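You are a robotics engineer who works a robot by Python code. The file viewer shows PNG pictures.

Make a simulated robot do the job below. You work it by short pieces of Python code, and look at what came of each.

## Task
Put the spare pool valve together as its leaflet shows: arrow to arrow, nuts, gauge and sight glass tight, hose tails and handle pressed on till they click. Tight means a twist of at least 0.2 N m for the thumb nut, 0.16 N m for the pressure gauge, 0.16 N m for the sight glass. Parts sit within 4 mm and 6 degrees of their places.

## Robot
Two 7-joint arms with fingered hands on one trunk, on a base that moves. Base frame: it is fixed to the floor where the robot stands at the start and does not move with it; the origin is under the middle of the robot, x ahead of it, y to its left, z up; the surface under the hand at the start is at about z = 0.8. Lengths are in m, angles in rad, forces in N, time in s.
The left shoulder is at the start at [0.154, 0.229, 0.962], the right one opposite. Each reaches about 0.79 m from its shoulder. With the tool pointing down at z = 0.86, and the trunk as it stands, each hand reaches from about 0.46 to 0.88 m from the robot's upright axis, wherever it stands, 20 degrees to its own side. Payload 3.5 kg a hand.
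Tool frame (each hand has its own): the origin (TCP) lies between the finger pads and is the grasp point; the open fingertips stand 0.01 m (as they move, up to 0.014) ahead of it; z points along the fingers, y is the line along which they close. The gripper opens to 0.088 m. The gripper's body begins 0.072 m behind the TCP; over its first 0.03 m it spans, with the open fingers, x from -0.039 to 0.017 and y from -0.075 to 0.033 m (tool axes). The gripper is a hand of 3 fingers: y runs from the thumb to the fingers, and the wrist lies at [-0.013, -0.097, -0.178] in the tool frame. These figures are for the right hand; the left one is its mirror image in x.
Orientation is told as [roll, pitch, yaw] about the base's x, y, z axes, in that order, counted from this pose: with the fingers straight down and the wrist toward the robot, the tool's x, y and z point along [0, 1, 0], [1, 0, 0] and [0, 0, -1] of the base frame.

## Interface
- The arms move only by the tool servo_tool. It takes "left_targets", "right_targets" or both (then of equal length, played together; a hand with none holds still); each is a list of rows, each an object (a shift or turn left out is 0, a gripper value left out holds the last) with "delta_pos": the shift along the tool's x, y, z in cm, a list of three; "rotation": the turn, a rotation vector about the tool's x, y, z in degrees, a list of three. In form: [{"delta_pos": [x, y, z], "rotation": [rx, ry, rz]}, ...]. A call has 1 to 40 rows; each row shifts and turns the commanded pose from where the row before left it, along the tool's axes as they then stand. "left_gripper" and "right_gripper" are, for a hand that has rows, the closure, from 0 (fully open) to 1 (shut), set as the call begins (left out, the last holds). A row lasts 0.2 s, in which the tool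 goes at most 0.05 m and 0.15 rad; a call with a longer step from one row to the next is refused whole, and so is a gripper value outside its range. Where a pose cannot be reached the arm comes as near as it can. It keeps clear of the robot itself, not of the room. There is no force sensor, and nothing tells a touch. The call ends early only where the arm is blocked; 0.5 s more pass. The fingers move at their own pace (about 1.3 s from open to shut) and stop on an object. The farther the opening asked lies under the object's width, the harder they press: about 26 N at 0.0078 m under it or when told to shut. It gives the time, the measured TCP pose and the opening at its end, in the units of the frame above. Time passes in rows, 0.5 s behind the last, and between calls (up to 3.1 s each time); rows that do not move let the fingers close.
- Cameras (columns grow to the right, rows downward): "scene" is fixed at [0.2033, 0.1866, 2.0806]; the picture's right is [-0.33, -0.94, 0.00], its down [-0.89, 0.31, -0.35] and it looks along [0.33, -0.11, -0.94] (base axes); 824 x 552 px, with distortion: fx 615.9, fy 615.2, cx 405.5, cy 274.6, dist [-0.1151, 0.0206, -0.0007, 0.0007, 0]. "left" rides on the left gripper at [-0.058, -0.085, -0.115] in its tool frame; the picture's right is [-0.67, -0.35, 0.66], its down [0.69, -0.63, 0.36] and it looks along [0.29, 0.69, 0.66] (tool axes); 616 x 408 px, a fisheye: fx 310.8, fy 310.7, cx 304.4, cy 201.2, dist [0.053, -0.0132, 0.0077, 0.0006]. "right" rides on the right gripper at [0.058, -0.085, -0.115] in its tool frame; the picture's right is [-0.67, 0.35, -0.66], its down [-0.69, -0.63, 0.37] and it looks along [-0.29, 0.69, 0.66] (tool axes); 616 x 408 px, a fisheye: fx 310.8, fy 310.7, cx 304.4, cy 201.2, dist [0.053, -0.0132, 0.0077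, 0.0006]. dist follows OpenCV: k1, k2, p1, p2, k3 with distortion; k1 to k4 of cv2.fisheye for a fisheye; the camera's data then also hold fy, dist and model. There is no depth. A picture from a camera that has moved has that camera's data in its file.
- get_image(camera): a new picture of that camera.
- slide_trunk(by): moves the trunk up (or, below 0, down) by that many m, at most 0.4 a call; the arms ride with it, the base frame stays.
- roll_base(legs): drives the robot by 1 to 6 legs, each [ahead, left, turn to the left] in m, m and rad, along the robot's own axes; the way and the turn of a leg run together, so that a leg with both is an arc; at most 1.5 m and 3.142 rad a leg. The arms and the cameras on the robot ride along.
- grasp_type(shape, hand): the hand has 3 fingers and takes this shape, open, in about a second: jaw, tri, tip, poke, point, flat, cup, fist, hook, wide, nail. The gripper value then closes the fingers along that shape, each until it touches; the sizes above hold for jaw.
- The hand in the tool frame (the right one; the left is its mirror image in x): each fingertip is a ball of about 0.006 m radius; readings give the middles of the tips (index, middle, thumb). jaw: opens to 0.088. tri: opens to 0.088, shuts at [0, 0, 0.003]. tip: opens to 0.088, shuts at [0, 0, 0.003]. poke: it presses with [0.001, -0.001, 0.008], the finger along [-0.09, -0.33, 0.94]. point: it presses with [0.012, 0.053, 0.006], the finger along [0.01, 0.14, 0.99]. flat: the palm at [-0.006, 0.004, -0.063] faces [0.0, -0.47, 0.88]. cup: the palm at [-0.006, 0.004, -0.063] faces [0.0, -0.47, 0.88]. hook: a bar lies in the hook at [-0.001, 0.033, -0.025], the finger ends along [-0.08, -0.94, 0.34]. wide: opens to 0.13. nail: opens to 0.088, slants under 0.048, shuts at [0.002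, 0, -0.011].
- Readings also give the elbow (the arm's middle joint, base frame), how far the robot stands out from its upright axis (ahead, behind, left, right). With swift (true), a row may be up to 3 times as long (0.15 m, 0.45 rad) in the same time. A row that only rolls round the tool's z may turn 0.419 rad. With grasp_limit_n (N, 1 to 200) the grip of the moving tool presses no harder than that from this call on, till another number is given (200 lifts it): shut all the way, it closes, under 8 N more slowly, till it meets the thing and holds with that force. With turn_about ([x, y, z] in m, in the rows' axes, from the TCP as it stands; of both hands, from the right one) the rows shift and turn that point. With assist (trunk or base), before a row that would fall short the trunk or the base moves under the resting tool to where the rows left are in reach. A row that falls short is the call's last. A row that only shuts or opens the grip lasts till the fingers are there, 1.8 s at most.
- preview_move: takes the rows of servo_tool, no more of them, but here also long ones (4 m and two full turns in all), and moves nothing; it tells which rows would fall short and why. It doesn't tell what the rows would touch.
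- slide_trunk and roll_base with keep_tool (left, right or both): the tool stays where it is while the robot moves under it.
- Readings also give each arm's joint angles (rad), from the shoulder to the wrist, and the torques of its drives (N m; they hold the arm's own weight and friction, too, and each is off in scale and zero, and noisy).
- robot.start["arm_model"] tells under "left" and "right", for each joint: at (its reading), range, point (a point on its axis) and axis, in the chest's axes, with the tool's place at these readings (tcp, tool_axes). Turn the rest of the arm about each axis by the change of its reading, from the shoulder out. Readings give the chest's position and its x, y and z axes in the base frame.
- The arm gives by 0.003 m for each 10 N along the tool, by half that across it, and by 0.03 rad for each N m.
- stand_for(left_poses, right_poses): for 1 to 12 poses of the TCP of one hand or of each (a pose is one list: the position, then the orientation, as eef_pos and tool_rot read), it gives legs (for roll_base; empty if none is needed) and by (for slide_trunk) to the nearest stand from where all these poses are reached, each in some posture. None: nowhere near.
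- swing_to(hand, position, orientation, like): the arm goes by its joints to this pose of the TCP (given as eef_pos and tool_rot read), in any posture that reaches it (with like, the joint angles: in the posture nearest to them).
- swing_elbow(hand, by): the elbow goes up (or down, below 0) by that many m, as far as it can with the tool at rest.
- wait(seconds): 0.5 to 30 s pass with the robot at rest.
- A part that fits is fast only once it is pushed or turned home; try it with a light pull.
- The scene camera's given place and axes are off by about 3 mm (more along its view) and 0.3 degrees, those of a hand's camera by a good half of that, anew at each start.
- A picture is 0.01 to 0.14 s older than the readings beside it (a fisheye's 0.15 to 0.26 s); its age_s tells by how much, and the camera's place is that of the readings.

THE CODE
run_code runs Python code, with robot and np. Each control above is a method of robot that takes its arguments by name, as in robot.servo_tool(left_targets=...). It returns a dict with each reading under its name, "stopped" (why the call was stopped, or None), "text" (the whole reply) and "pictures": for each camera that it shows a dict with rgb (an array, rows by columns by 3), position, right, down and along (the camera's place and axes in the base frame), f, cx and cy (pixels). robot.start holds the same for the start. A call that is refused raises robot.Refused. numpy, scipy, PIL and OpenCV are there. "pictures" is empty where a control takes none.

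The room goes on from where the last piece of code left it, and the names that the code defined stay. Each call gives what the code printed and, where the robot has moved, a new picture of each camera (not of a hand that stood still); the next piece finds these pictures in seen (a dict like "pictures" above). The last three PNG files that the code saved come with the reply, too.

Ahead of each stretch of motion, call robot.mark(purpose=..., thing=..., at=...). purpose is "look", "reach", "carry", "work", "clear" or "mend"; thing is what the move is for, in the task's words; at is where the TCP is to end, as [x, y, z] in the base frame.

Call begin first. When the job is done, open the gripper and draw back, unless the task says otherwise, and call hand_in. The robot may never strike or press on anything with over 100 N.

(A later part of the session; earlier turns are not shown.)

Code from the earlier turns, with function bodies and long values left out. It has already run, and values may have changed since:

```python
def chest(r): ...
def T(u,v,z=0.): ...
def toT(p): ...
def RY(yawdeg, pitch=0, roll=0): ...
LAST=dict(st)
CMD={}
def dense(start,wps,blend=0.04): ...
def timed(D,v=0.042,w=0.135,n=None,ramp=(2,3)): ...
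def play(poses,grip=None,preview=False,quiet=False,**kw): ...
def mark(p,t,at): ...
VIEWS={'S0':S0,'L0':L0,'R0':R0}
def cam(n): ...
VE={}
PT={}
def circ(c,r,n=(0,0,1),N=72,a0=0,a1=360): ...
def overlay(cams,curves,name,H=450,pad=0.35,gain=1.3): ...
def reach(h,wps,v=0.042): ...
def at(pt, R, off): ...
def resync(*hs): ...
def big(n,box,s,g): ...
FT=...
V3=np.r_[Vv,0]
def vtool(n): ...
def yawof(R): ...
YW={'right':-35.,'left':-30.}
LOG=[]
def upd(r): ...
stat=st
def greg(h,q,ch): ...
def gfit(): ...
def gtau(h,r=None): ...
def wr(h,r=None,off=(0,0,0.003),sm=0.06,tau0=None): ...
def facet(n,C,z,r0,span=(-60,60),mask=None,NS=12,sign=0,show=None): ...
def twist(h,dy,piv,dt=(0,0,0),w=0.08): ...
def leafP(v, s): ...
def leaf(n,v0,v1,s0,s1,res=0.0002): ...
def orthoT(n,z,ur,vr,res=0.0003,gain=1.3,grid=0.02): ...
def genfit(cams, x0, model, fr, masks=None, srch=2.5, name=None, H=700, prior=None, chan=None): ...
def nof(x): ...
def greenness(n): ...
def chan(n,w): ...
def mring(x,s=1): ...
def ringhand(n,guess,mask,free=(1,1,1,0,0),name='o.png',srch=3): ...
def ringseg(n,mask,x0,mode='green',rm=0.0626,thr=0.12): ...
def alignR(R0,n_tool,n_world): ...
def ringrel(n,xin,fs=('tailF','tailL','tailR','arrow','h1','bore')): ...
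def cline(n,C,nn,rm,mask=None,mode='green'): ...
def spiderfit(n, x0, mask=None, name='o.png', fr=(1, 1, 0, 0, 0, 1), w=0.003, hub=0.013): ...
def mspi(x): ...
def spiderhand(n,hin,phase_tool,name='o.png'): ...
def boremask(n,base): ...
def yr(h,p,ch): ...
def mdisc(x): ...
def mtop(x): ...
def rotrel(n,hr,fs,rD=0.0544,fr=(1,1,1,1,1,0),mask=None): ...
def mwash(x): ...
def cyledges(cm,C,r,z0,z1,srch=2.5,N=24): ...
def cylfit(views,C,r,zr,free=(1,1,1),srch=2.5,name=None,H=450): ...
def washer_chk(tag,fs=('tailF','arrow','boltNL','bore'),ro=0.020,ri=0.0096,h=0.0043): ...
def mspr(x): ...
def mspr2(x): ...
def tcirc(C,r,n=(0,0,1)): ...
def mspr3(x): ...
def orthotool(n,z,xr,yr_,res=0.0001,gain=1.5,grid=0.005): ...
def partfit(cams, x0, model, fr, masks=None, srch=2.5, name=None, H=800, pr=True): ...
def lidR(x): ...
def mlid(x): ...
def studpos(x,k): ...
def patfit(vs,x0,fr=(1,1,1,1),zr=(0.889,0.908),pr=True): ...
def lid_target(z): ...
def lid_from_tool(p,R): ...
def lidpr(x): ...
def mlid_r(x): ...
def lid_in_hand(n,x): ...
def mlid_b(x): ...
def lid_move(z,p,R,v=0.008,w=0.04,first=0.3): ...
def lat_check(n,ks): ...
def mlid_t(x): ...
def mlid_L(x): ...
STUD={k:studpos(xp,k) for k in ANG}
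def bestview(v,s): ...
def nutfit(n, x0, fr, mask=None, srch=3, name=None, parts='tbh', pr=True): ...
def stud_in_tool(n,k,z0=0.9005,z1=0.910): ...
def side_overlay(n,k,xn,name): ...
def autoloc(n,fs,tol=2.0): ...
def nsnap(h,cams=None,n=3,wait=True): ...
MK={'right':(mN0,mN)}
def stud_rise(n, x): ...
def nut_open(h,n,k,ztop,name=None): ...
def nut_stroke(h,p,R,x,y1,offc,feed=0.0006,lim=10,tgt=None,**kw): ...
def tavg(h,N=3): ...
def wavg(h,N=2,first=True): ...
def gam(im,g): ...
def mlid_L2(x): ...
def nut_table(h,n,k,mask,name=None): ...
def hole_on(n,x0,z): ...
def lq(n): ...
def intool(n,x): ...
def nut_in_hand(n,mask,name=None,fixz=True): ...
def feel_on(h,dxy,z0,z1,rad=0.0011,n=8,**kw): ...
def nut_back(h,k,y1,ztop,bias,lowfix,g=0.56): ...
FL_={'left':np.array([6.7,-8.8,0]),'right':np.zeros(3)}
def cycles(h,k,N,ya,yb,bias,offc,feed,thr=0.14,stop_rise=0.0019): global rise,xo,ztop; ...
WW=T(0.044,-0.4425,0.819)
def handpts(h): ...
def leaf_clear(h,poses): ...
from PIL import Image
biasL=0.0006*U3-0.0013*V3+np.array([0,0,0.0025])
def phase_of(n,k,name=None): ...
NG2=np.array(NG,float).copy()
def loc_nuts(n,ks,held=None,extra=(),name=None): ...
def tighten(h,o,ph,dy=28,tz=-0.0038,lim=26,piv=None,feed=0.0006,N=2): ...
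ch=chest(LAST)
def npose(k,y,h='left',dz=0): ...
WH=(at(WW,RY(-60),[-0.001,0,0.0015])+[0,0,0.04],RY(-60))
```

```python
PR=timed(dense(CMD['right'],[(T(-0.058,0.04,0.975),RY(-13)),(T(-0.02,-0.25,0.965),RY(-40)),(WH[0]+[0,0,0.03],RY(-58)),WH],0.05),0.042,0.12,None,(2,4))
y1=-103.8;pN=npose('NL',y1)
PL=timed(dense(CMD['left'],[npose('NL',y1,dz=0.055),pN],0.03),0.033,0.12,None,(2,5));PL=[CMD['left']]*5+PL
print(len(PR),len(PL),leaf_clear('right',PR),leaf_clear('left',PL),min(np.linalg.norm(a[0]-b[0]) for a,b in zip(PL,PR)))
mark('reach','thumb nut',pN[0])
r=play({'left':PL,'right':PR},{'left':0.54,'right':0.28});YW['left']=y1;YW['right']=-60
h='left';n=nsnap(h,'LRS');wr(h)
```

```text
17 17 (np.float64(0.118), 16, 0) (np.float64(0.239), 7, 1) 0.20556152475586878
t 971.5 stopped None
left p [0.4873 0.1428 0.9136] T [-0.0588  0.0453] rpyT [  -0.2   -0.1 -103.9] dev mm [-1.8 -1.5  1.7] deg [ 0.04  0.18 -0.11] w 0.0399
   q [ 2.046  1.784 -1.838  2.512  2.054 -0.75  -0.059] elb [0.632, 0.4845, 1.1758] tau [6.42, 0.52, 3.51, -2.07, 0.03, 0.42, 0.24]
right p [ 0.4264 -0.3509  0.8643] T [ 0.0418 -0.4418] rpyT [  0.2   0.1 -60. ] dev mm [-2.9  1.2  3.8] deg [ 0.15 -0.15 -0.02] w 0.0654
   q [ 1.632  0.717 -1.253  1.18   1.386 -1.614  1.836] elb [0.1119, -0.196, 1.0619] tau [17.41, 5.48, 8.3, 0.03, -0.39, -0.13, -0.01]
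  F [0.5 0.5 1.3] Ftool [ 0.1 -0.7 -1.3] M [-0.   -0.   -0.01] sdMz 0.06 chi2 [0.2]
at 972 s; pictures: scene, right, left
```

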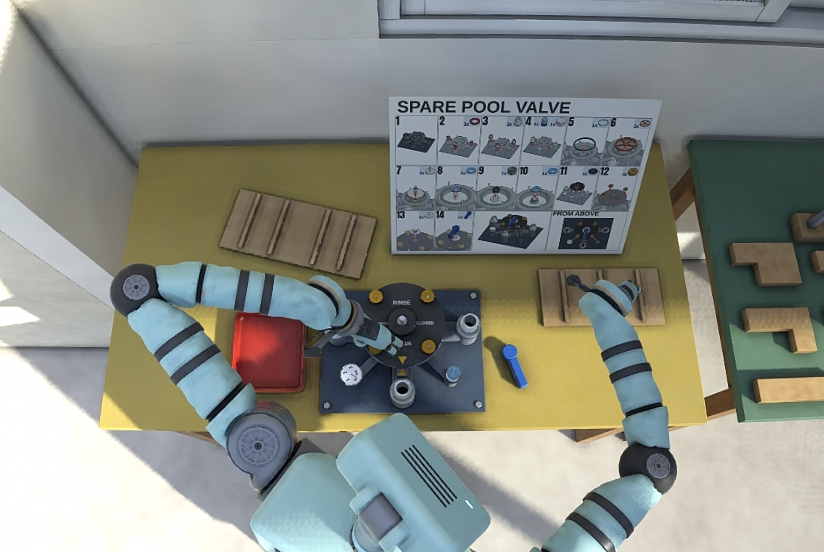

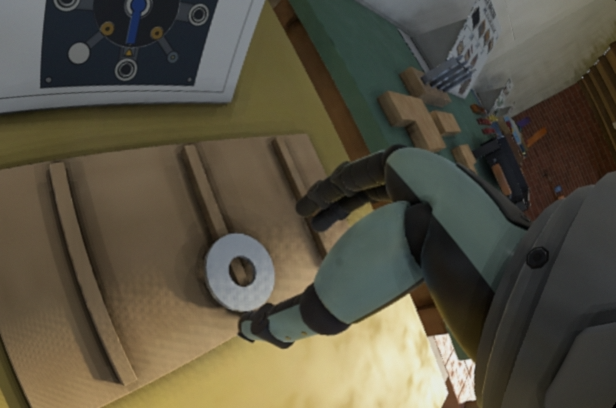

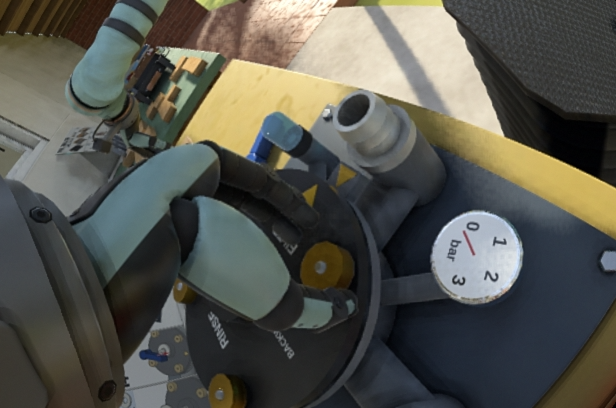

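```python
nW='R'+n[1:]
p,R,X=loc_nuts(n,['NL','FL'],'NL',extra=['tailF','gauge'],name='a.png')
```

```text
L266 corr [-0.2 -1.2  1.2] [-0.11 -0.08  0.18] {'nNL': 3.6, 'nFL': 0.5, 'tailF': 1.2, 'gauge': 0.1}
  tool [0.4884 0.1401 0.9089] [-0.0569  0.0431]
L266 corr [-1.2 -1.6  0.6] [-0.09  0.04 -0.04] {'nNL': 3.5, 'nFL': 0.3, 'tailF': 2.1, 'gauge': 0.3}
  tool [0.4882 0.1401 0.9098] [-0.0572  0.0431]
nut top T [-0.0549  0.0489  0.9127] tool [ 0.0008 -0.0062 -0.0029] n tool [-0.003  0.001 -1.   ] [13.1  3.1  9.4] phase 26.0 (from tool y -1.5) contrast 85 med 0.16 131
nut top T [0.0469 0.0488 0.9127] tool [ 0.0997 -0.0304 -0.0033] n tool [-0.003  0.001 -1.   ] [13.1  3.1  9.4] phase 2.0 (from tool y 4.5) contrast 28 med 0.29 115
at 972 s; pictures: a.png
```

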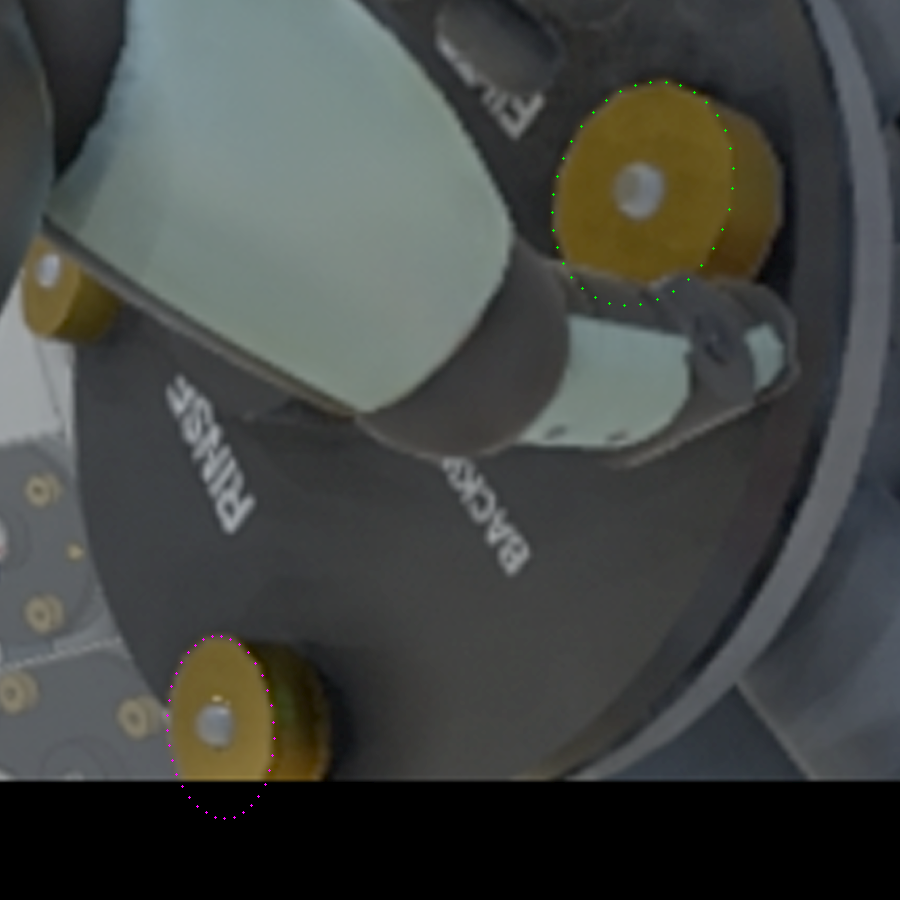

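```python
print(toT(PT['gauge']),toT(PT['tailF']),FT.get('tailF'))
p,R,X=loc_nuts(n,['NL','FL'],'NL',extra=['tailF'])
p,R,X=loc_nuts(n,['NL','FL'],'NL',extra=['tailF','boltNL'])
```

```text
[-0.1375 -0.5692  0.8299] [-0.1372 -0.0022  0.91  ] ('circ', [0.0117], [1])
L266 corr [-0.3 -1.1  1.2] [-0.11 -0.04  0.2 ] {'nNL': 3.8, 'nFL': 0.6, 'tailF': 1.0}
  tool [0.4885 0.1401 0.9088] [-0.0569  0.0431]
L266 corr [-0.3 -1.1  1.1] [-0.11 -0.04  0.2 ] {'nNL': 3.9, 'nFL': 0.6, 'tailF': 0.8}
  tool [0.4885 0.1401 0.9088] [-0.0569  0.0432]
nut top T [-0.0549  0.0499  0.9127] tool [ 0.0004 -0.0069 -0.0039] n tool [ 0.001  0.001 -1.   ] [13.1  3.1  9.4] phase 26.0 (from tool y -1.4) contrast 64 med 0.28 129
nut top T [0.0466 0.0492 0.9127] tool [ 0.099  -0.0307 -0.0038] n tool [ 0.001  0.001 -1.   ] [13.1  3.1  9.4] phase 2.5 (from tool y 5.1) contrast 29 med 0.34 114
L266 corr [ 0.5 -1.8  3.9] [-0.13 -0.14  0.07] {'nNL': 1.0, 'nFL': 4.2, 'tailF': 0.8, 'boltNL': 0.2}
  tool [0.4872 0.1385 0.9068] [-0.0575  0.0412]
L266 corr [ 0.2 -1.7  3.9] [-0.08 -0.21  0.06] {'nNL': 1.9, 'nFL': 3.5, 'tailF': 0.1, 'boltNL': 0.3}
  tool [0.4874 0.1381 0.9072] [-0.0572  0.0409]
nut top T [-0.0556  0.0491  0.9127] tool [-0.0004 -0.0083 -0.0056] n tool [ 0.001  0.004 -1.   ] [13.1  3.1  9.4] phase 26.5 (from tool y -1.0) contrast 39 med 0.42 123
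nut top T [0.0442 0.0487 0.9127] tool [ 0.0967 -0.0318 -0.0055] n tool [ 0.001  0.004 -1.   ] [13.1  3.1  9.4] phase 1.5 (from tool y 4.0) contrast 26 med 0.41 112
at 972 s; pictures: none, as the robot has not moved
```

```python
p,R,X=loc_nuts(n,['NL'],'NL',extra=['tailF'])
x=nutfit(n,X['NL'],[1,1,1,0,0,0,0,0,1],MK['left'][0],2,'a.png',parts='t')
# calibrate the size-depth with earlier well localised views
for k_,kk in(('L253','FL'),('L246','FR'),('L244','FR')):
    x_=nutfit(k_,np.r_[PT['n'+kk],0,0,NG2,0],[1,1,0,0,0,0,0,0,1],MK['left'][0],3,pr=False,parts='t');x_=nutfit(k_,x_,[1,1,1,0,0,0,0,0,1],MK['left'][0],2,parts='t')
overlay([cam(n)],[circ(PT['tailF'],0.0117,N=40),circ(PT['boltNL'],0.006,N=12),circ(np.r_[STUD['NL'][:2]*0+T(-0.0049,-0.0028,0)[:2],0.8985],0.086,N=120)],'b.png',1000,0.02,1.3)
```

```text
L266 corr [ 0.4 -1.6  5.2] [-0.01  0.01  0.07] {'nNL': 0.3, 'tailF': 0.3}
  tool [0.4869 0.1376 0.9058] [-0.0576  0.0403]
L266 corr [-0.1 -2.2  4.1] [ 0.   -0.06 -0.14] {'nNL': 0.4, 'tailF': 1.2}
  tool [0.4866 0.1379 0.9071] [-0.0579  0.0405]
nut top T [-0.0564  0.0488  0.9127] tool [-0.0005 -0.0084 -0.0056] n tool [-0.003  0.004 -1.   ] [13.1  3.1  9.4] phase 27.5 (from tool y -0.0) contrast 37 med 0.47 123
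nut top T [-0.0555  0.0456  0.9091] tool [ 0.0011 -0.0055 -0.002 ] n tool [-0.003  0.004 -1.   ] [13.1  3.1  9.4] phase 24.5 (from tool y -3.0) contrast 93 med 0.18 131
nut top T [0.0463 0.0494 0.9139] tool [-0.     -0.0049 -0.0031] n tool [ 0.004  0.001 -1.   ] [13.1  3.1  9.4] phase 6.0 (from tool y 1.6) contrast 107 med 0.18 132
nut top T [ 0.0462 -0.0549  0.9134] tool [ 0.0021 -0.0011 -0.0032] n tool [ 0.002  0.001 -1.   ] [13.1  3.1  9.4] phase 3.5 (from tool y 4.3) contrast 110 med 0.18 159
nut top T [ 0.0465 -0.0549  0.9132] tool [ 0.0021 -0.0008 -0.0026] n tool [ 0.013 -0.    -1.   ] [13.1  3.1  9.4] phase 19.5 (from tool y 9.2) contrast 111 med 0.19 163
at 972 s; pictures: a.png, b.png
```

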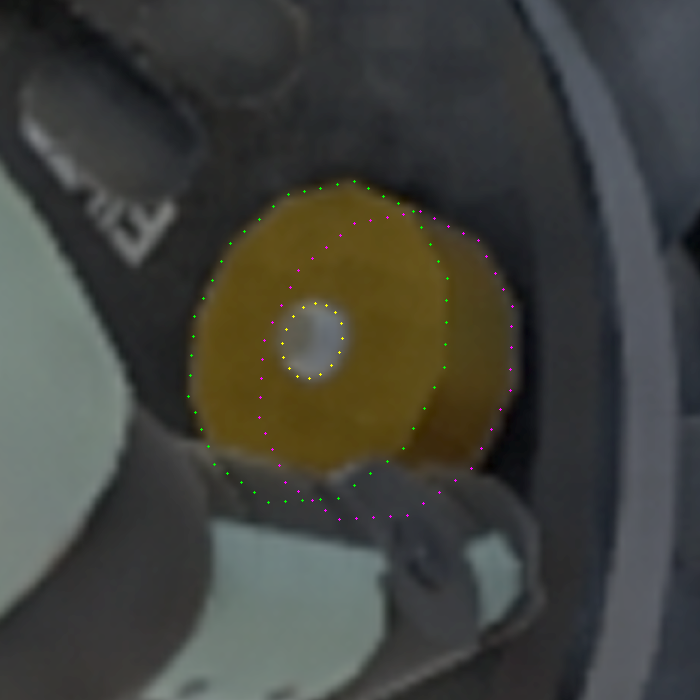

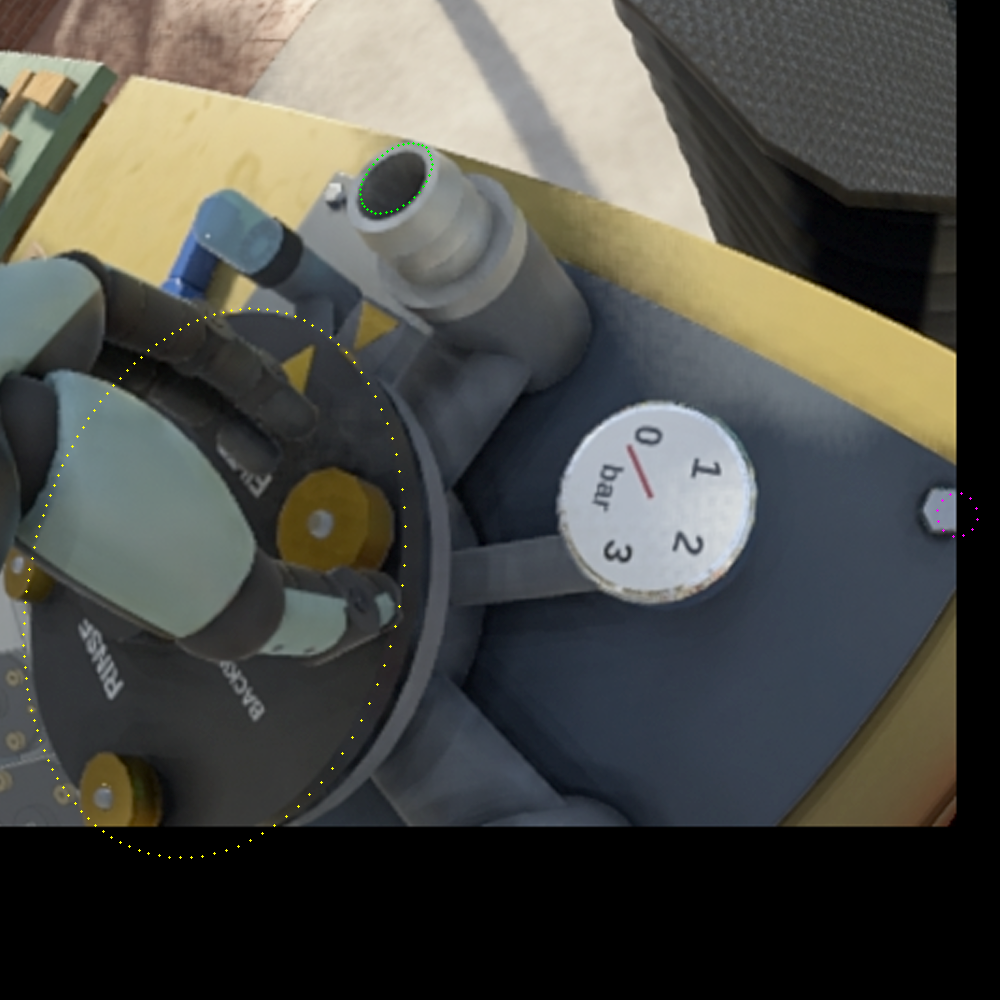

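```python
w_=tighten('left',(0.0011,-0.0054,-0.0019),-2,34,tz=-0.0036,N=2)
stat(h)
n=nsnap(h,wait=False);Image.fromarray(big(n,(270,210,370,310),7,1.8)).save('b.png')
```

```text
yaw -140 tau [5.83, 0.72, 2.35, 0.89, 0.56, -1.29, 0.25] dev [ 2.7 -3.3  1.4] tips [[-2.8, 16.4], [10.0, 12.7], [-5.3, -14.8]]
  F [-1.5  8.9 -0.7] Ftool [-8.8 -2.   0.7] M [-0.   -0.   -0.35] sdMz 0.05 chi2 [1.]
yaw -140 tau [6.14, 0.97, 2.3, 0.39, 0.46, -1.13, 0.2] dev [ 1.8 -3.   0.4] tips [[-2.8, 16.4], [10.0, 12.7], [-0.7, -15.9]]
at 977 s; pictures: scene, left, b.png
```

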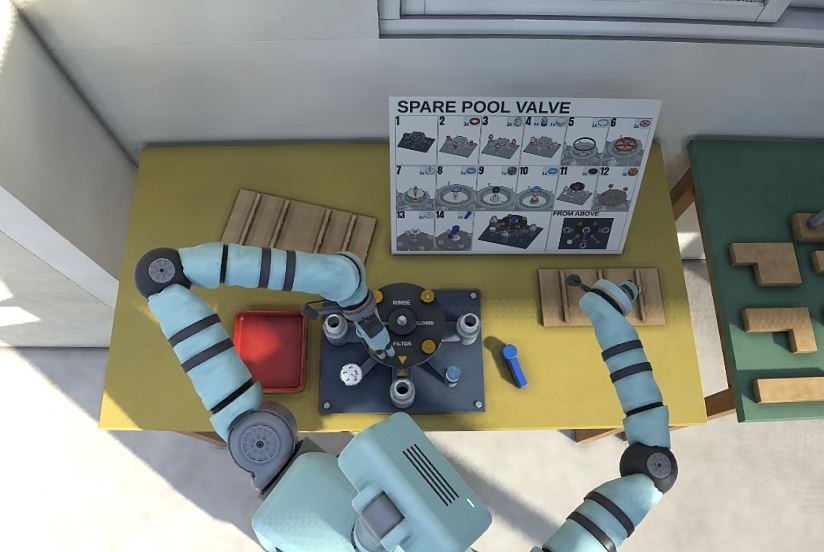

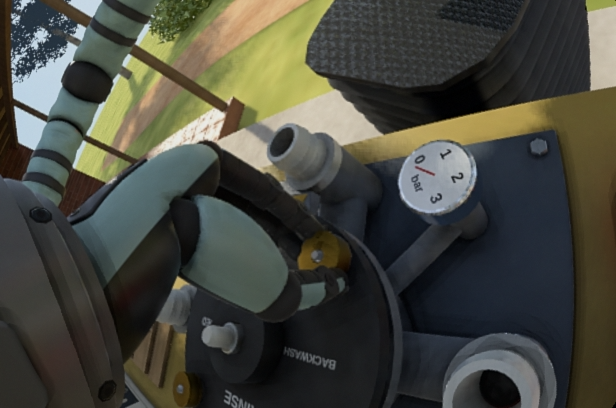

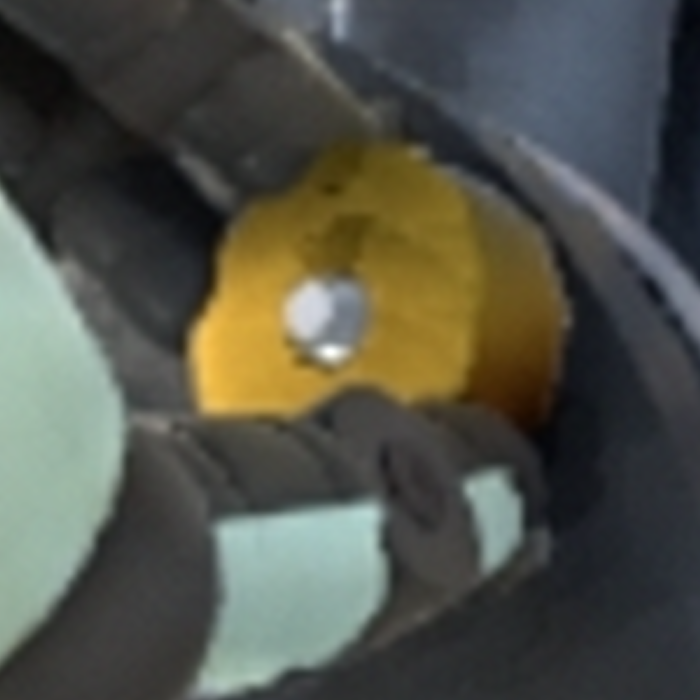

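```python
def hop(k,y1,dz=0.034,extra=np.zeros(3)):
    h='left';fix=-0.00033*FL_[h]*[1,1,0];resync(h);cp,cR=CMD[h];p1,R1=npose(k,y1);p1=p1+extra
    mark('reach','thumb nut',p1);P=[(cp+fix*0.7,cR),(cp+fix,cR)]
    P+=timed(dense(P[-1],[(cp+fix+[0,0,dz],cR),(p1+[0,0,dz],R1),(p1,R1)],0.014),0.024,0.12,None,(1,3))
    print(len(P),leaf_clear(h,P));r=play({h:P},{h:0.54});YW[h]=y1;FL_[h]=np.zeros(3);return nsnap(h)
def nut_size(n,k,name='a.png'):
    VE[n]=np.zeros(6);m=MK['left'][0]
    x=nutfit(n,np.r_[PT['n'+k],0,0,NG2,0],[1,1,0,0,0,0,0,0,1],m,7,pr=False,parts='t');x=nutfit(n,x,[1,1,0,0,0,0,0,0,1],m,2,parts='t')
    return x,nutfit(n,x,[1,1,1,0,0,0,0,0,1],m,2,name,parts='t')
n=hop('NR',-98.5,extra=0.002*V3);xa,xb=nut_size(n,'NR')
```

```text
13 (np.float64(0.225), 1, 11)
t 980.0 stopped None
left p [0.4545 0.0534 0.911 ] T [-0.0612 -0.0499] rpyT [ -0.2   0.2 -99.1] dev mm [-1.7  5.6 -0.9] deg [ 0.23  0.07 -0.6 ] w 0.0414
   q [ 2.281  1.351 -2.042  2.365  1.728 -0.534  0.419] elb [0.6339, 0.3615, 1.2215] tau [9.31, 0.14, 3.94, -2.69, -0.06, 0.43, 0.25]
nut top T [-0.0557 -0.0512  0.9127] tool [ 0.005   0.0008 -0.0059] n tool [-0.002 -0.002 -1.   ] [13.1  3.1  9.4] phase 4.5 (from tool y 2.5) contrast 41 med 0.32 104
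nut top T [-0.0548 -0.0539  0.9094] tool [ 0.0064  0.0034 -0.0026] n tool [-0.002 -0.002 -1.   ] [13.1  3.1  9.4] phase 4.5 (from tool y 2.5) contrast 39 med 0.24 116
at 980 s; pictures: scene, left, a.png
```

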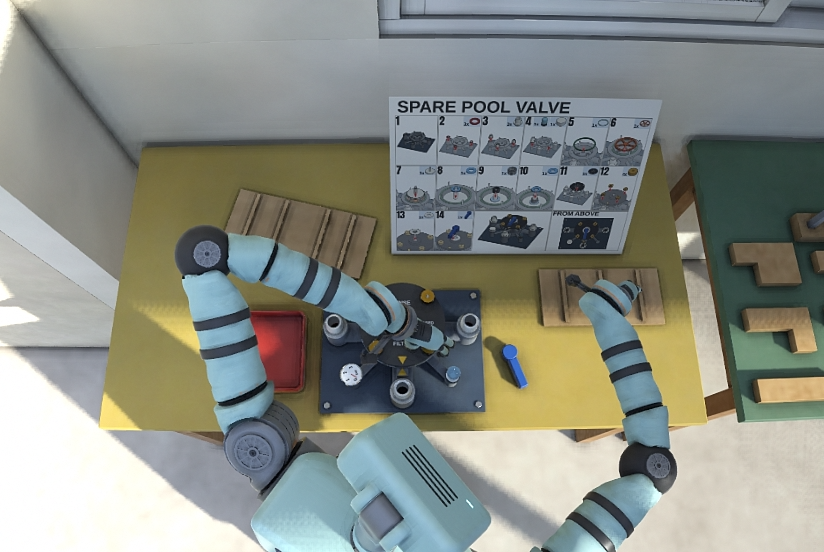

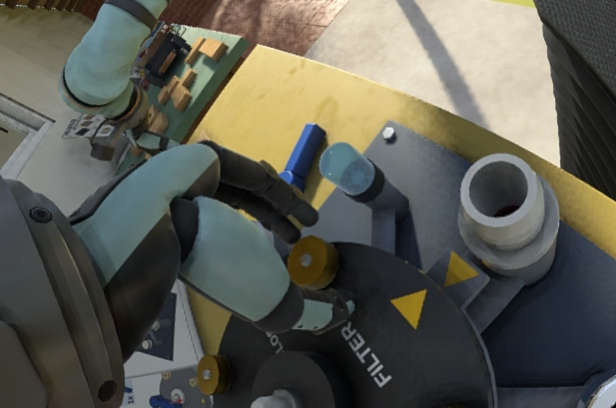

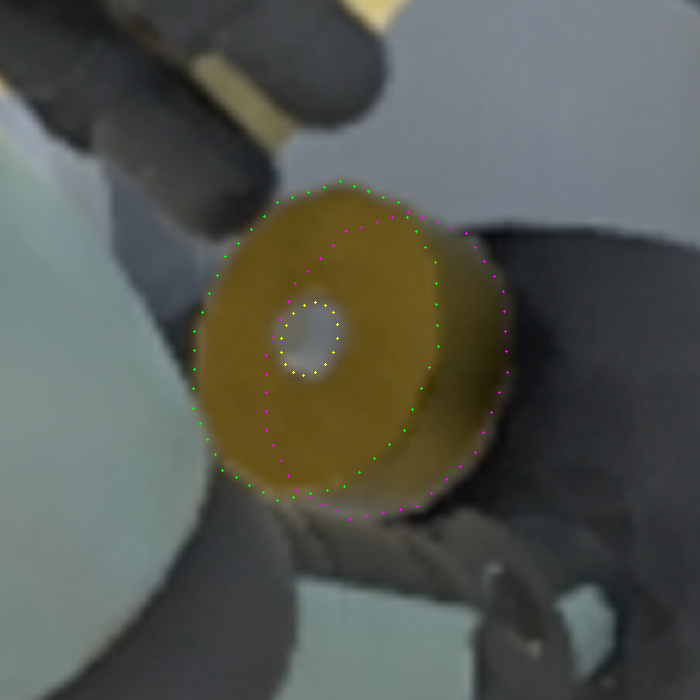

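```python
w_=tighten('left',(0.006,0.0027,-0.0035),2.5,34,tz=-0.0036,N=2)
stat(h)
n=nsnap(h,wait=False);Image.fromarray(big(n,(270,210,370,310),7,1.8)).save('b.png')
```

```text
yaw -131 tau [11.86, 2.65, 5.99, -3.25, 0.01, 0.86, 0.06] dev [-1.5 -0.8  1.3] tips [[-7.8, 12.5], [8.9, 13.7], [-6.2, -14.8]]
  F [ 1.1 -5.   1.9] Ftool [ 4.8  1.6 -1.9] M [ 0.   -0.   -0.15] sdMz 0.05 chi2 [0.1]
yaw -131 tau [11.42, 2.61, 6.37, -5.55, -0.56, 1.28, -0.1] dev [-2.1  1.3  1.1] tips [[-1.9, 12.0], [8.9, 13.7], [-5.3, -14.9]]
at 985 s; pictures: scene, left, b.png
```

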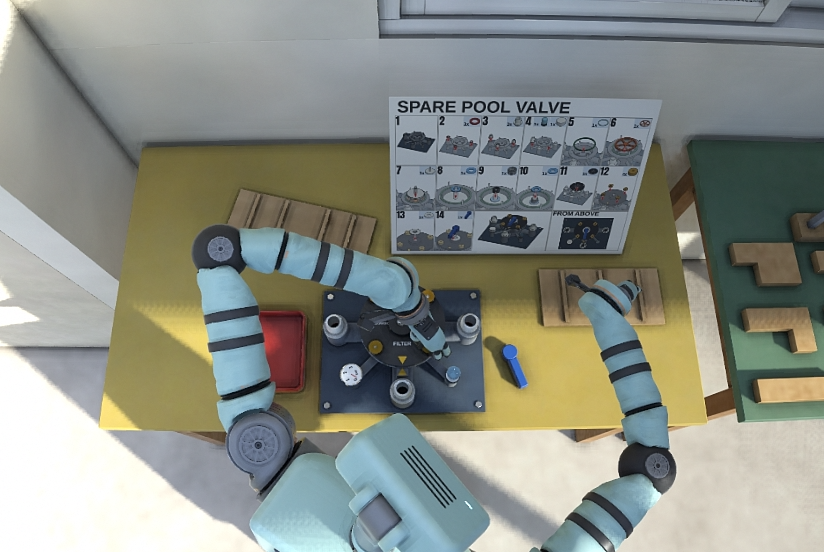

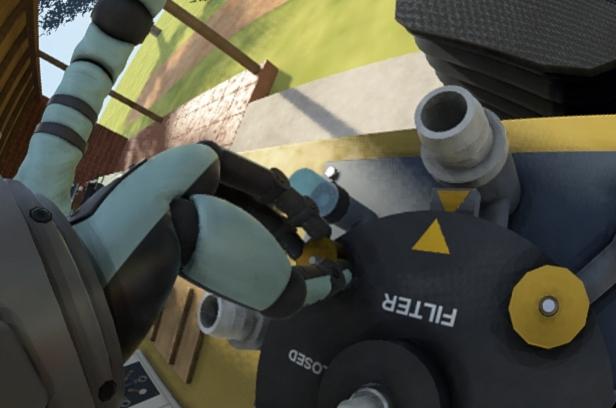

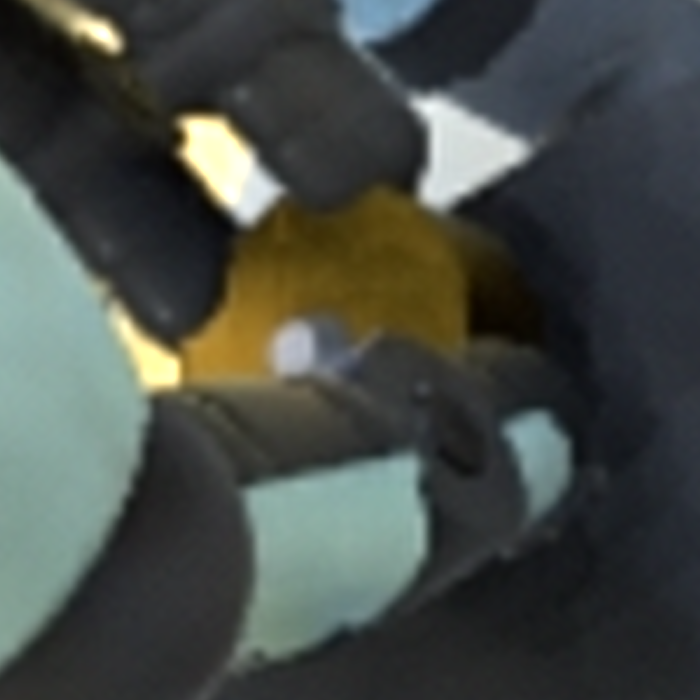

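```python
r=twist(h,18,(0.0,-0.001,0),dt=(-0.0012,-0.0003,0.0006))
w_=wavg(h,3);FL_[h]=w_[:3];stat(h)
for r_ in LOG[-4:]:wr(h,r_)
n=nsnap(h,wait=False);Image.fromarray(big(n,(270,210,370,310),7,1.8)).save('b.png')
```

```text
yaw -149 tau [14.17, 2.48, 7.85, -7.1, -0.96, 2.38, -0.33] dev [-1.2  3.6  1.9] tips [[-5.6, 8.1], [9.1, 13.3], [-4.0, -12.7]]
  F [  4.2 -18.2   1.7] Ftool [18.6 -0.3 -1.7] M [0.   0.   0.06] sdMz 0.05 chi2 [3.4]
yaw -149 tau [14.62, 4.16, 8.59, -9.04, -1.24, 2.64, -0.23] dev [-1.4  3.4  0.7] tips [[-3.3, 8.7], [9.4, 12.9], [-6.7, -10.9]]
  F [  1.5 -16.6   0.1] Ftool [16.5  2.2 -0. ] M [ 0.01 -0.02 -0.11] sdMz 0.06 chi2 [2.6]
  F [  5.4 -18.8   2.5] Ftool [19.6 -1.2 -2.4] M [0.03 0.02 0.05] sdMz 0.06 chi2 [10.8]
  F [  5.1 -19.1   1.8] Ftool [19.7 -1.  -1.7] M [0.02 0.01 0.11] sdMz 0.06 chi2 [5.9]
  F [  4.9 -18.3   2.6] Ftool [18.9 -1.  -2.6] M [0.01 0.   0.13] sdMz 0.06 chi2 [1.4]
at 988 s; pictures: scene, left, b.png
```

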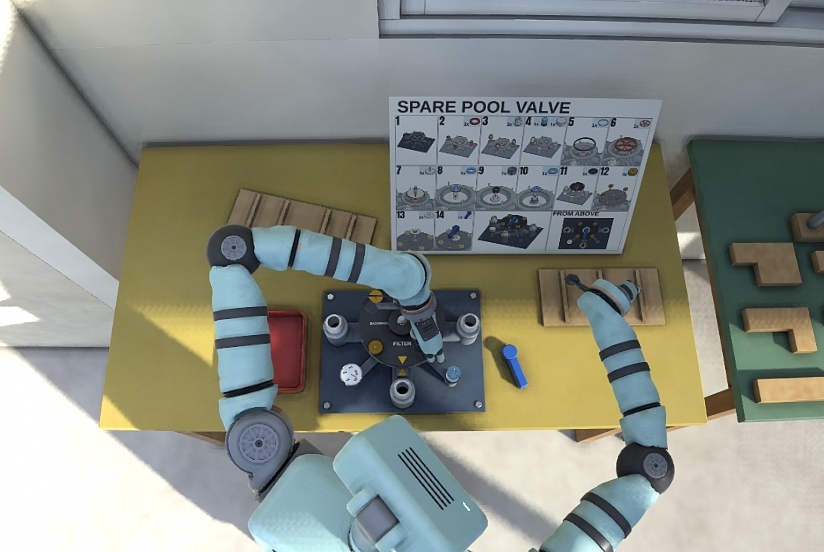

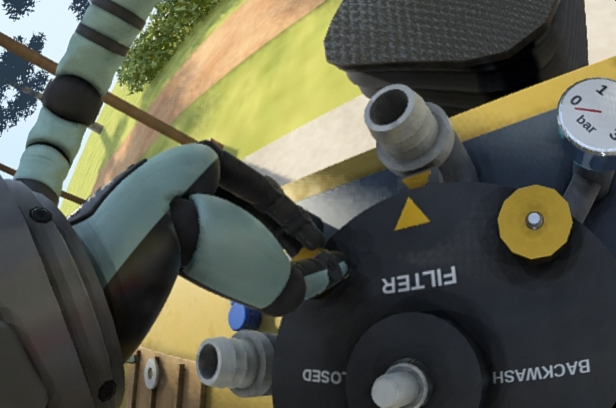

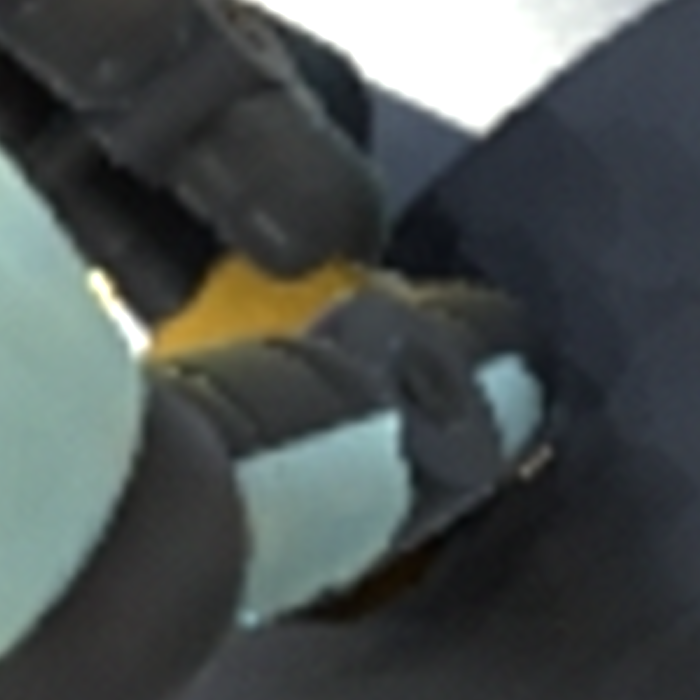

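```python
print(np.array(LAST['left_fingertips']))
cp,cR=CMD[h];fix=-0.00033*FL_[h]*[1,1,0];y1=-128.5;p1,R1=npose('NR',y1)
# the command frame is kept (no resync under load)
P=[(cp+fix*0.6,cR),(cp+fix*0.6,cR)];P+=timed(dense(P[-1],[(p1+[0,0,-0.0005],R1)],0.01),0.004,0.12,None,(1,2))
print(toT(cp),toT(p1),len(P))
mark('mend','thumb nut',p1);r=play({h:P},{h:0.54});YW[h]=y1;FL_[h]=np.zeros(3)
n=nsnap(h);xa,xb=nut_size(n,'NR')
```

```text
[[-0.0033  0.0087  0.0012]
 [ 0.0094  0.0129  0.0035]
 [-0.0067 -0.0109 -0.0001]]
[-0.0586 -0.0519  0.909 ] [-0.058  -0.0557  0.9119] 7
t 990.1 stopped None
left p [0.4556 0.046  0.9128] T [-0.0578 -0.0565] rpyT [  -0.1    0.  -128.7] dev mm [-0.1 -0.8  1.4] deg [ 0.05  0.03 -0.16] w 0.0399
   q [ 2.002  1.304 -1.742  2.147  2.429 -0.817 -0.536] elb [0.6512, 0.3405, 1.1809] tau [10.39, 2.84, 5.22, -2.16, 0.22, 0.33, 0.21]
nut top T [-0.0542 -0.0527  0.9127] tool [-0.0011 -0.0055 -0.0038] n tool [ 0.002  0.004 -1.   ] [13.1  3.1  9.4] phase 2.0 (from tool y -0.6) contrast 52 med 0.34 138
nut top T [-0.0544 -0.0543  0.9109] tool [-0.0003 -0.0042 -0.002 ] n tool [ 0.002  0.004 -1.   ] [13.1  3.1  9.4] phase 2.5 (from tool y -0.1) contrast 90 med 0.2 141
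at 991 s; pictures: scene, left, a.png
```

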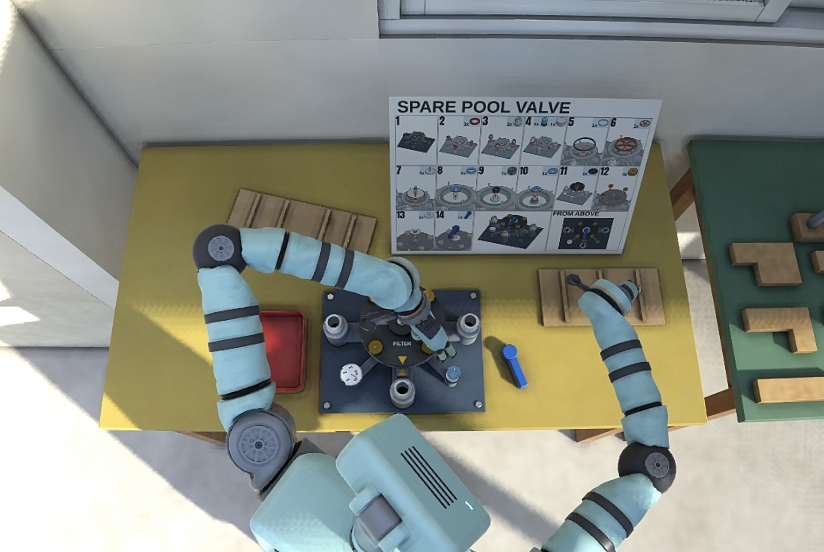

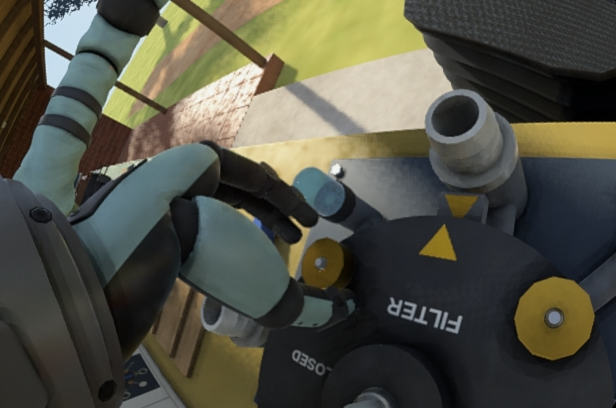

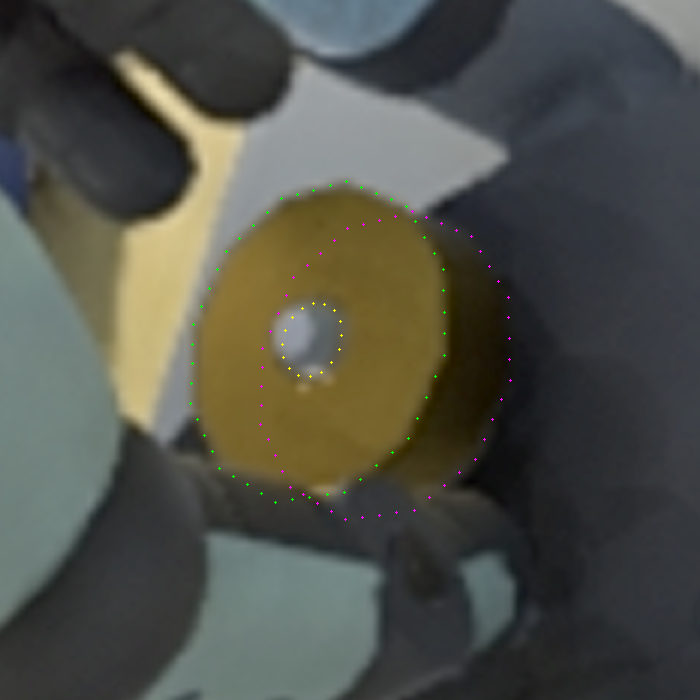

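```python
p,R,X=loc_nuts(n,['NR','NL'],'NR',extra=[])
p,R,X=loc_nuts(n,['NR','NL'],'NR',extra=['tailR','boltNR'])
p,R,X=loc_nuts(n,['NR','NL'],'NR',extra=['tailR','boltNR','tailF'])
```

```text
L271 corr [-0.5 -3.  -0.8] [0.07 0.   0.02] {'nNR': 0.1, 'nNL': 0.1}
  tool [0.4537 0.0453 0.9109] [-0.0594 -0.0578]
L271 corr [-0.5 -3.1 -0.9] [-0.01 -0.03 -0.05] {'nNR': 0.1, 'nNL': 0.1}
  tool [0.4539 0.0454 0.911 ] [-0.0593 -0.0577]
nut top T [-0.057  -0.0545  0.9127] tool [-0.0002 -0.0039 -0.0017] n tool [ 0.002  0.004 -1.   ] [13.1  3.1  9.4] phase 2.5 (from tool y -0.2) contrast 80 med 0.23 142
nut top T [-0.0566  0.0492  0.9127] tool [-0.0647 -0.0852 -0.0022] n tool [ 0.002  0.004 -1.   ] [13.1  3.1  9.4] phase 8.0 (from tool y 5.3) contrast 217 med 0.16 180
L271 corr [-0.4 -3.  -0.2] [-0.14  0.1  -0.04] {'nNR': 1.3, 'nNL': 0.1, 'tailR': 0.3, 'boltNR': 0.9}
  tool [0.454  0.0452 0.9101] [-0.0591 -0.0578]
L271 corr [-0.4 -3.1 -0.3] [-0.15  0.11 -0.06] {'nNR': 1.1, 'nNL': 0.1, 'tailR': 0.3, 'boltNR': 1.0}
  tool [0.454  0.0453 0.9102] [-0.0592 -0.0577]
nut top T [-0.0568 -0.0538  0.9127] tool [-0.0006 -0.0045 -0.0025] n tool [ 0.001  0.001 -1.   ] [13.1  3.1  9.4] phase 2.5 (from tool y -0.2) contrast 84 med 0.23 138
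nut top T [-0.0566  0.0492  0.9127] tool [-0.0646 -0.0852 -0.0026] n tool [ 0.001  0.001 -1.   ] [13.1  3.1  9.4] phase 8.0 (from tool y 5.3) contrast 254 med 0.07 180
L271 corr [ 0.4 -2.8  0.2] [-0.17 -0.02  0.08] {'nNR': 2.1, 'nNL': 0.3, 'tailR': 0.4, 'boltNR': 0.5, 'tailF': 4.6}
  tool [0.454  0.0452 0.9095] [-0.0591 -0.0577]
L271 corr [-0.2 -3.1 -0.3] [-0.15  0.09 -0.03] {'nNR': 1.4, 'nNL': 0.1, 'tailR': 0.3, 'boltNR': 0.9, 'tailF': 0.2}
  tool [0.4539 0.0454 0.9101] [-0.0592 -0.0576]
nut top T [-0.0568 -0.0537  0.9127] tool [-0.0006 -0.0046 -0.0026] n tool [ 0.002  0.001 -1.   ] [13.1  3.1  9.4] phase 2.5 (from tool y -0.2) contrast 80 med 0.24 137
nut top T [-0.0566  0.0492  0.9127] tool [-0.0646 -0.0852 -0.0028] n tool [ 0.002  0.001 -1.   ] [13.1  3.1  9.4] phase 8.0 (from tool y 5.3) contrast 250 med 0.08 180
at 991 s; pictures: none, as the robot has not moved
```

```python
w_=tighten('left',(-0.0005,-0.0043,-0.0023),0,27,tz=-0.0047,piv=(0.0,-0.001,0),N=2,feed=0.0003)
stat(h)
for r_ in LOG[-3:]:wr(h,r_)
n=nsnap(h,wait=False);Image.fromarray(big(n,(270,210,370,310),7,1.8)).save('b.png')
```

```text
yaw -156 tau [11.64, 2.51, 5.87, -1.47, 0.52, 0.54, -0.04] dev [1.  1.  0.4] tips [[-1.7, 13.9], [9.3, 14.0], [-4.5, -14.2]]
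  F [-2.3 -1.2  1.2] Ftool [ 1.   2.4 -1.2] M [-0.    0.   -0.35] sdMz 0.05 chi2 [1.7]
yaw -156 tau [11.79, 2.34, 5.88, -1.78, 0.55, 0.46, -0.05] dev [1.  1.2 0.5] tips [[-1.7, 13.9], [9.3, 14.0], [-4.5, -14.2]]
  F [-2.6 -1.3  0.9] Ftool [ 1.   2.7 -0.9] M [-0.02 -0.   -0.33] sdMz 0.05 chi2 [3.6]
  F [-2.2 -1.2  1.2] Ftool [ 0.9  2.3 -1.2] M [-0.02  0.01 -0.35] sdMz 0.05 chi2 [2.2]
  F [-2.2 -1.1  1.4] Ftool [ 0.9  2.3 -1.4] M [-0.01  0.   -0.36] sdMz 0.05 chi2 [0.6]
at 996 s; pictures: scene, left, b.png
```

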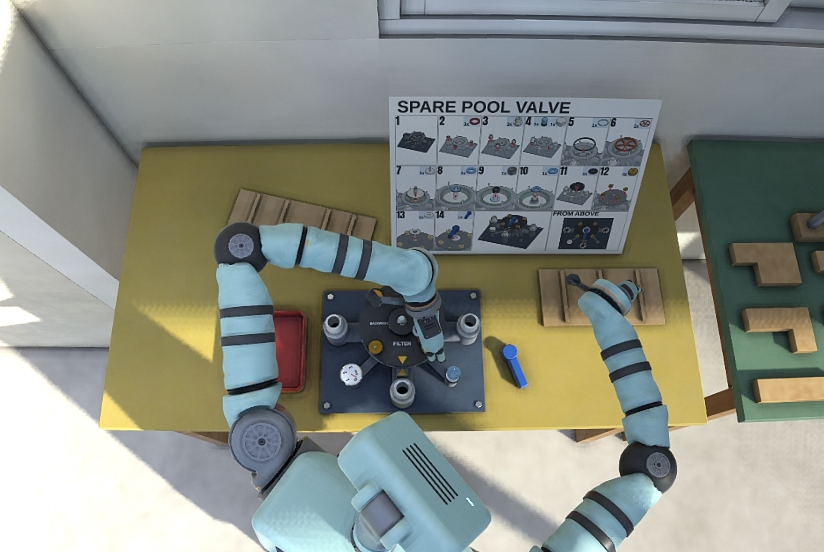

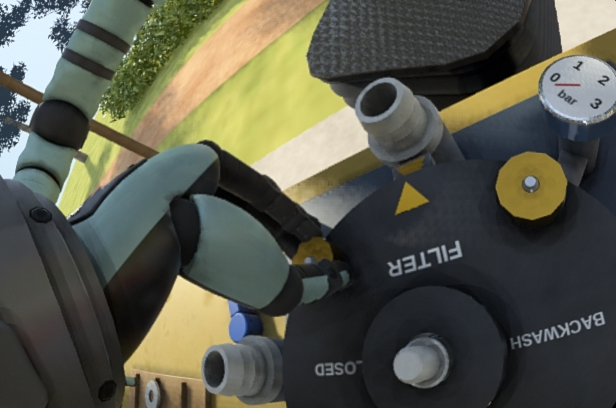

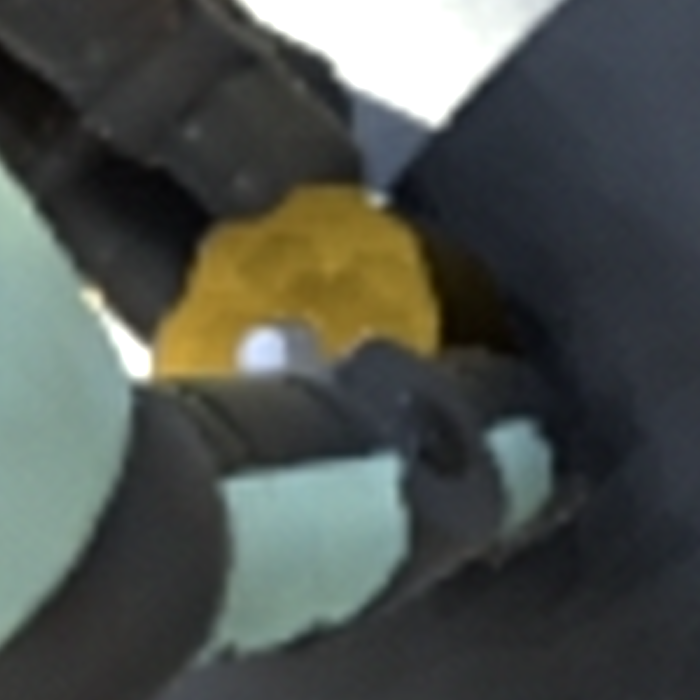

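```python
reach('left',[(CMD['left'][0]+[0,0,0.034],CMD['left'][1]),npose('FR',-131.3,dz=0.034),npose('FR',-131.3),npose('FR',-160)])
n=hop('FR',-131.3,dz=0.03,extra=np.array([0,0,-0.001]))
p,R,X=loc_nuts(n,['FR','NR','NL','FL'],'FR',name='a.png')
```

```text
every row is in reach
11 (np.float64(0.135), 10, 11)
t 999.6 stopped None
left p [0.5511 0.0097 0.9111] T [ 0.0443 -0.0603] rpyT [  -0.1    0.1 -131.8] dev mm [-2.8 -3.7  0.2] deg [ 0.13  0.01 -0.52] w 0.041
   q [ 1.787  1.258 -1.536  1.744  2.667 -1.19  -0.773] elb [0.6653, 0.3301, 1.139] tau [12.33, 4.45, 5.1, -2.2, 0.23, 0.38, 0.22]
L273 corr [-1.3 -2.  -0.7] [ 0.08  0.02 -0.01] {'nFR': 0.1, 'nNR': 0.4, 'nNL': 0.2, 'nFL': 0.1}
  tool [0.5503 0.0095 0.9089] [ 0.0436 -0.0607]
L273 corr [-1.3 -2.2 -0.8] [ 0.   -0.02 -0.03] {'nFR': 0.5, 'nNR': 0.6, 'nNL': 0.1, 'nFL': 0.1}
  tool [0.5504 0.0095 0.9091] [ 0.0437 -0.0607]
nut top T [ 0.0466 -0.0548  0.9127] tool [-0.0018 -0.0064 -0.0036] n tool [-0.003  0.002 -1.   ] [13.1  3.1  9.4] phase 29.5 (from tool y 0.0) contrast 68 med 0.28 140
nut top T [-0.0567 -0.0547  0.9127] tool [-0.0788  0.0624 -0.0033] n tool [-0.003  0.002 -1.   ] [13.1  3.1  9.4] phase 24.0 (from tool y -5.5) contrast 52 med 0.36 174
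nut top T [-0.0566  0.0493  0.9127] tool [-0.1481 -0.0151 -0.0032] n tool [-0.003  0.002 -1.   ] [13.1  3.1  9.4] phase 8.0 (from tool y 8.5) contrast 164 med 0.11 178
nut top T [0.0472 0.0489 0.9127] tool [-0.0705 -0.0841 -0.0036] n tool [-0.003  0.002 -1.   ] [13.1  3.1  9.4] phase 1.0 (from tool y 1.5) contrast 195 med 0.21 180
at 1000 s; pictures: scene, left, a.png
```

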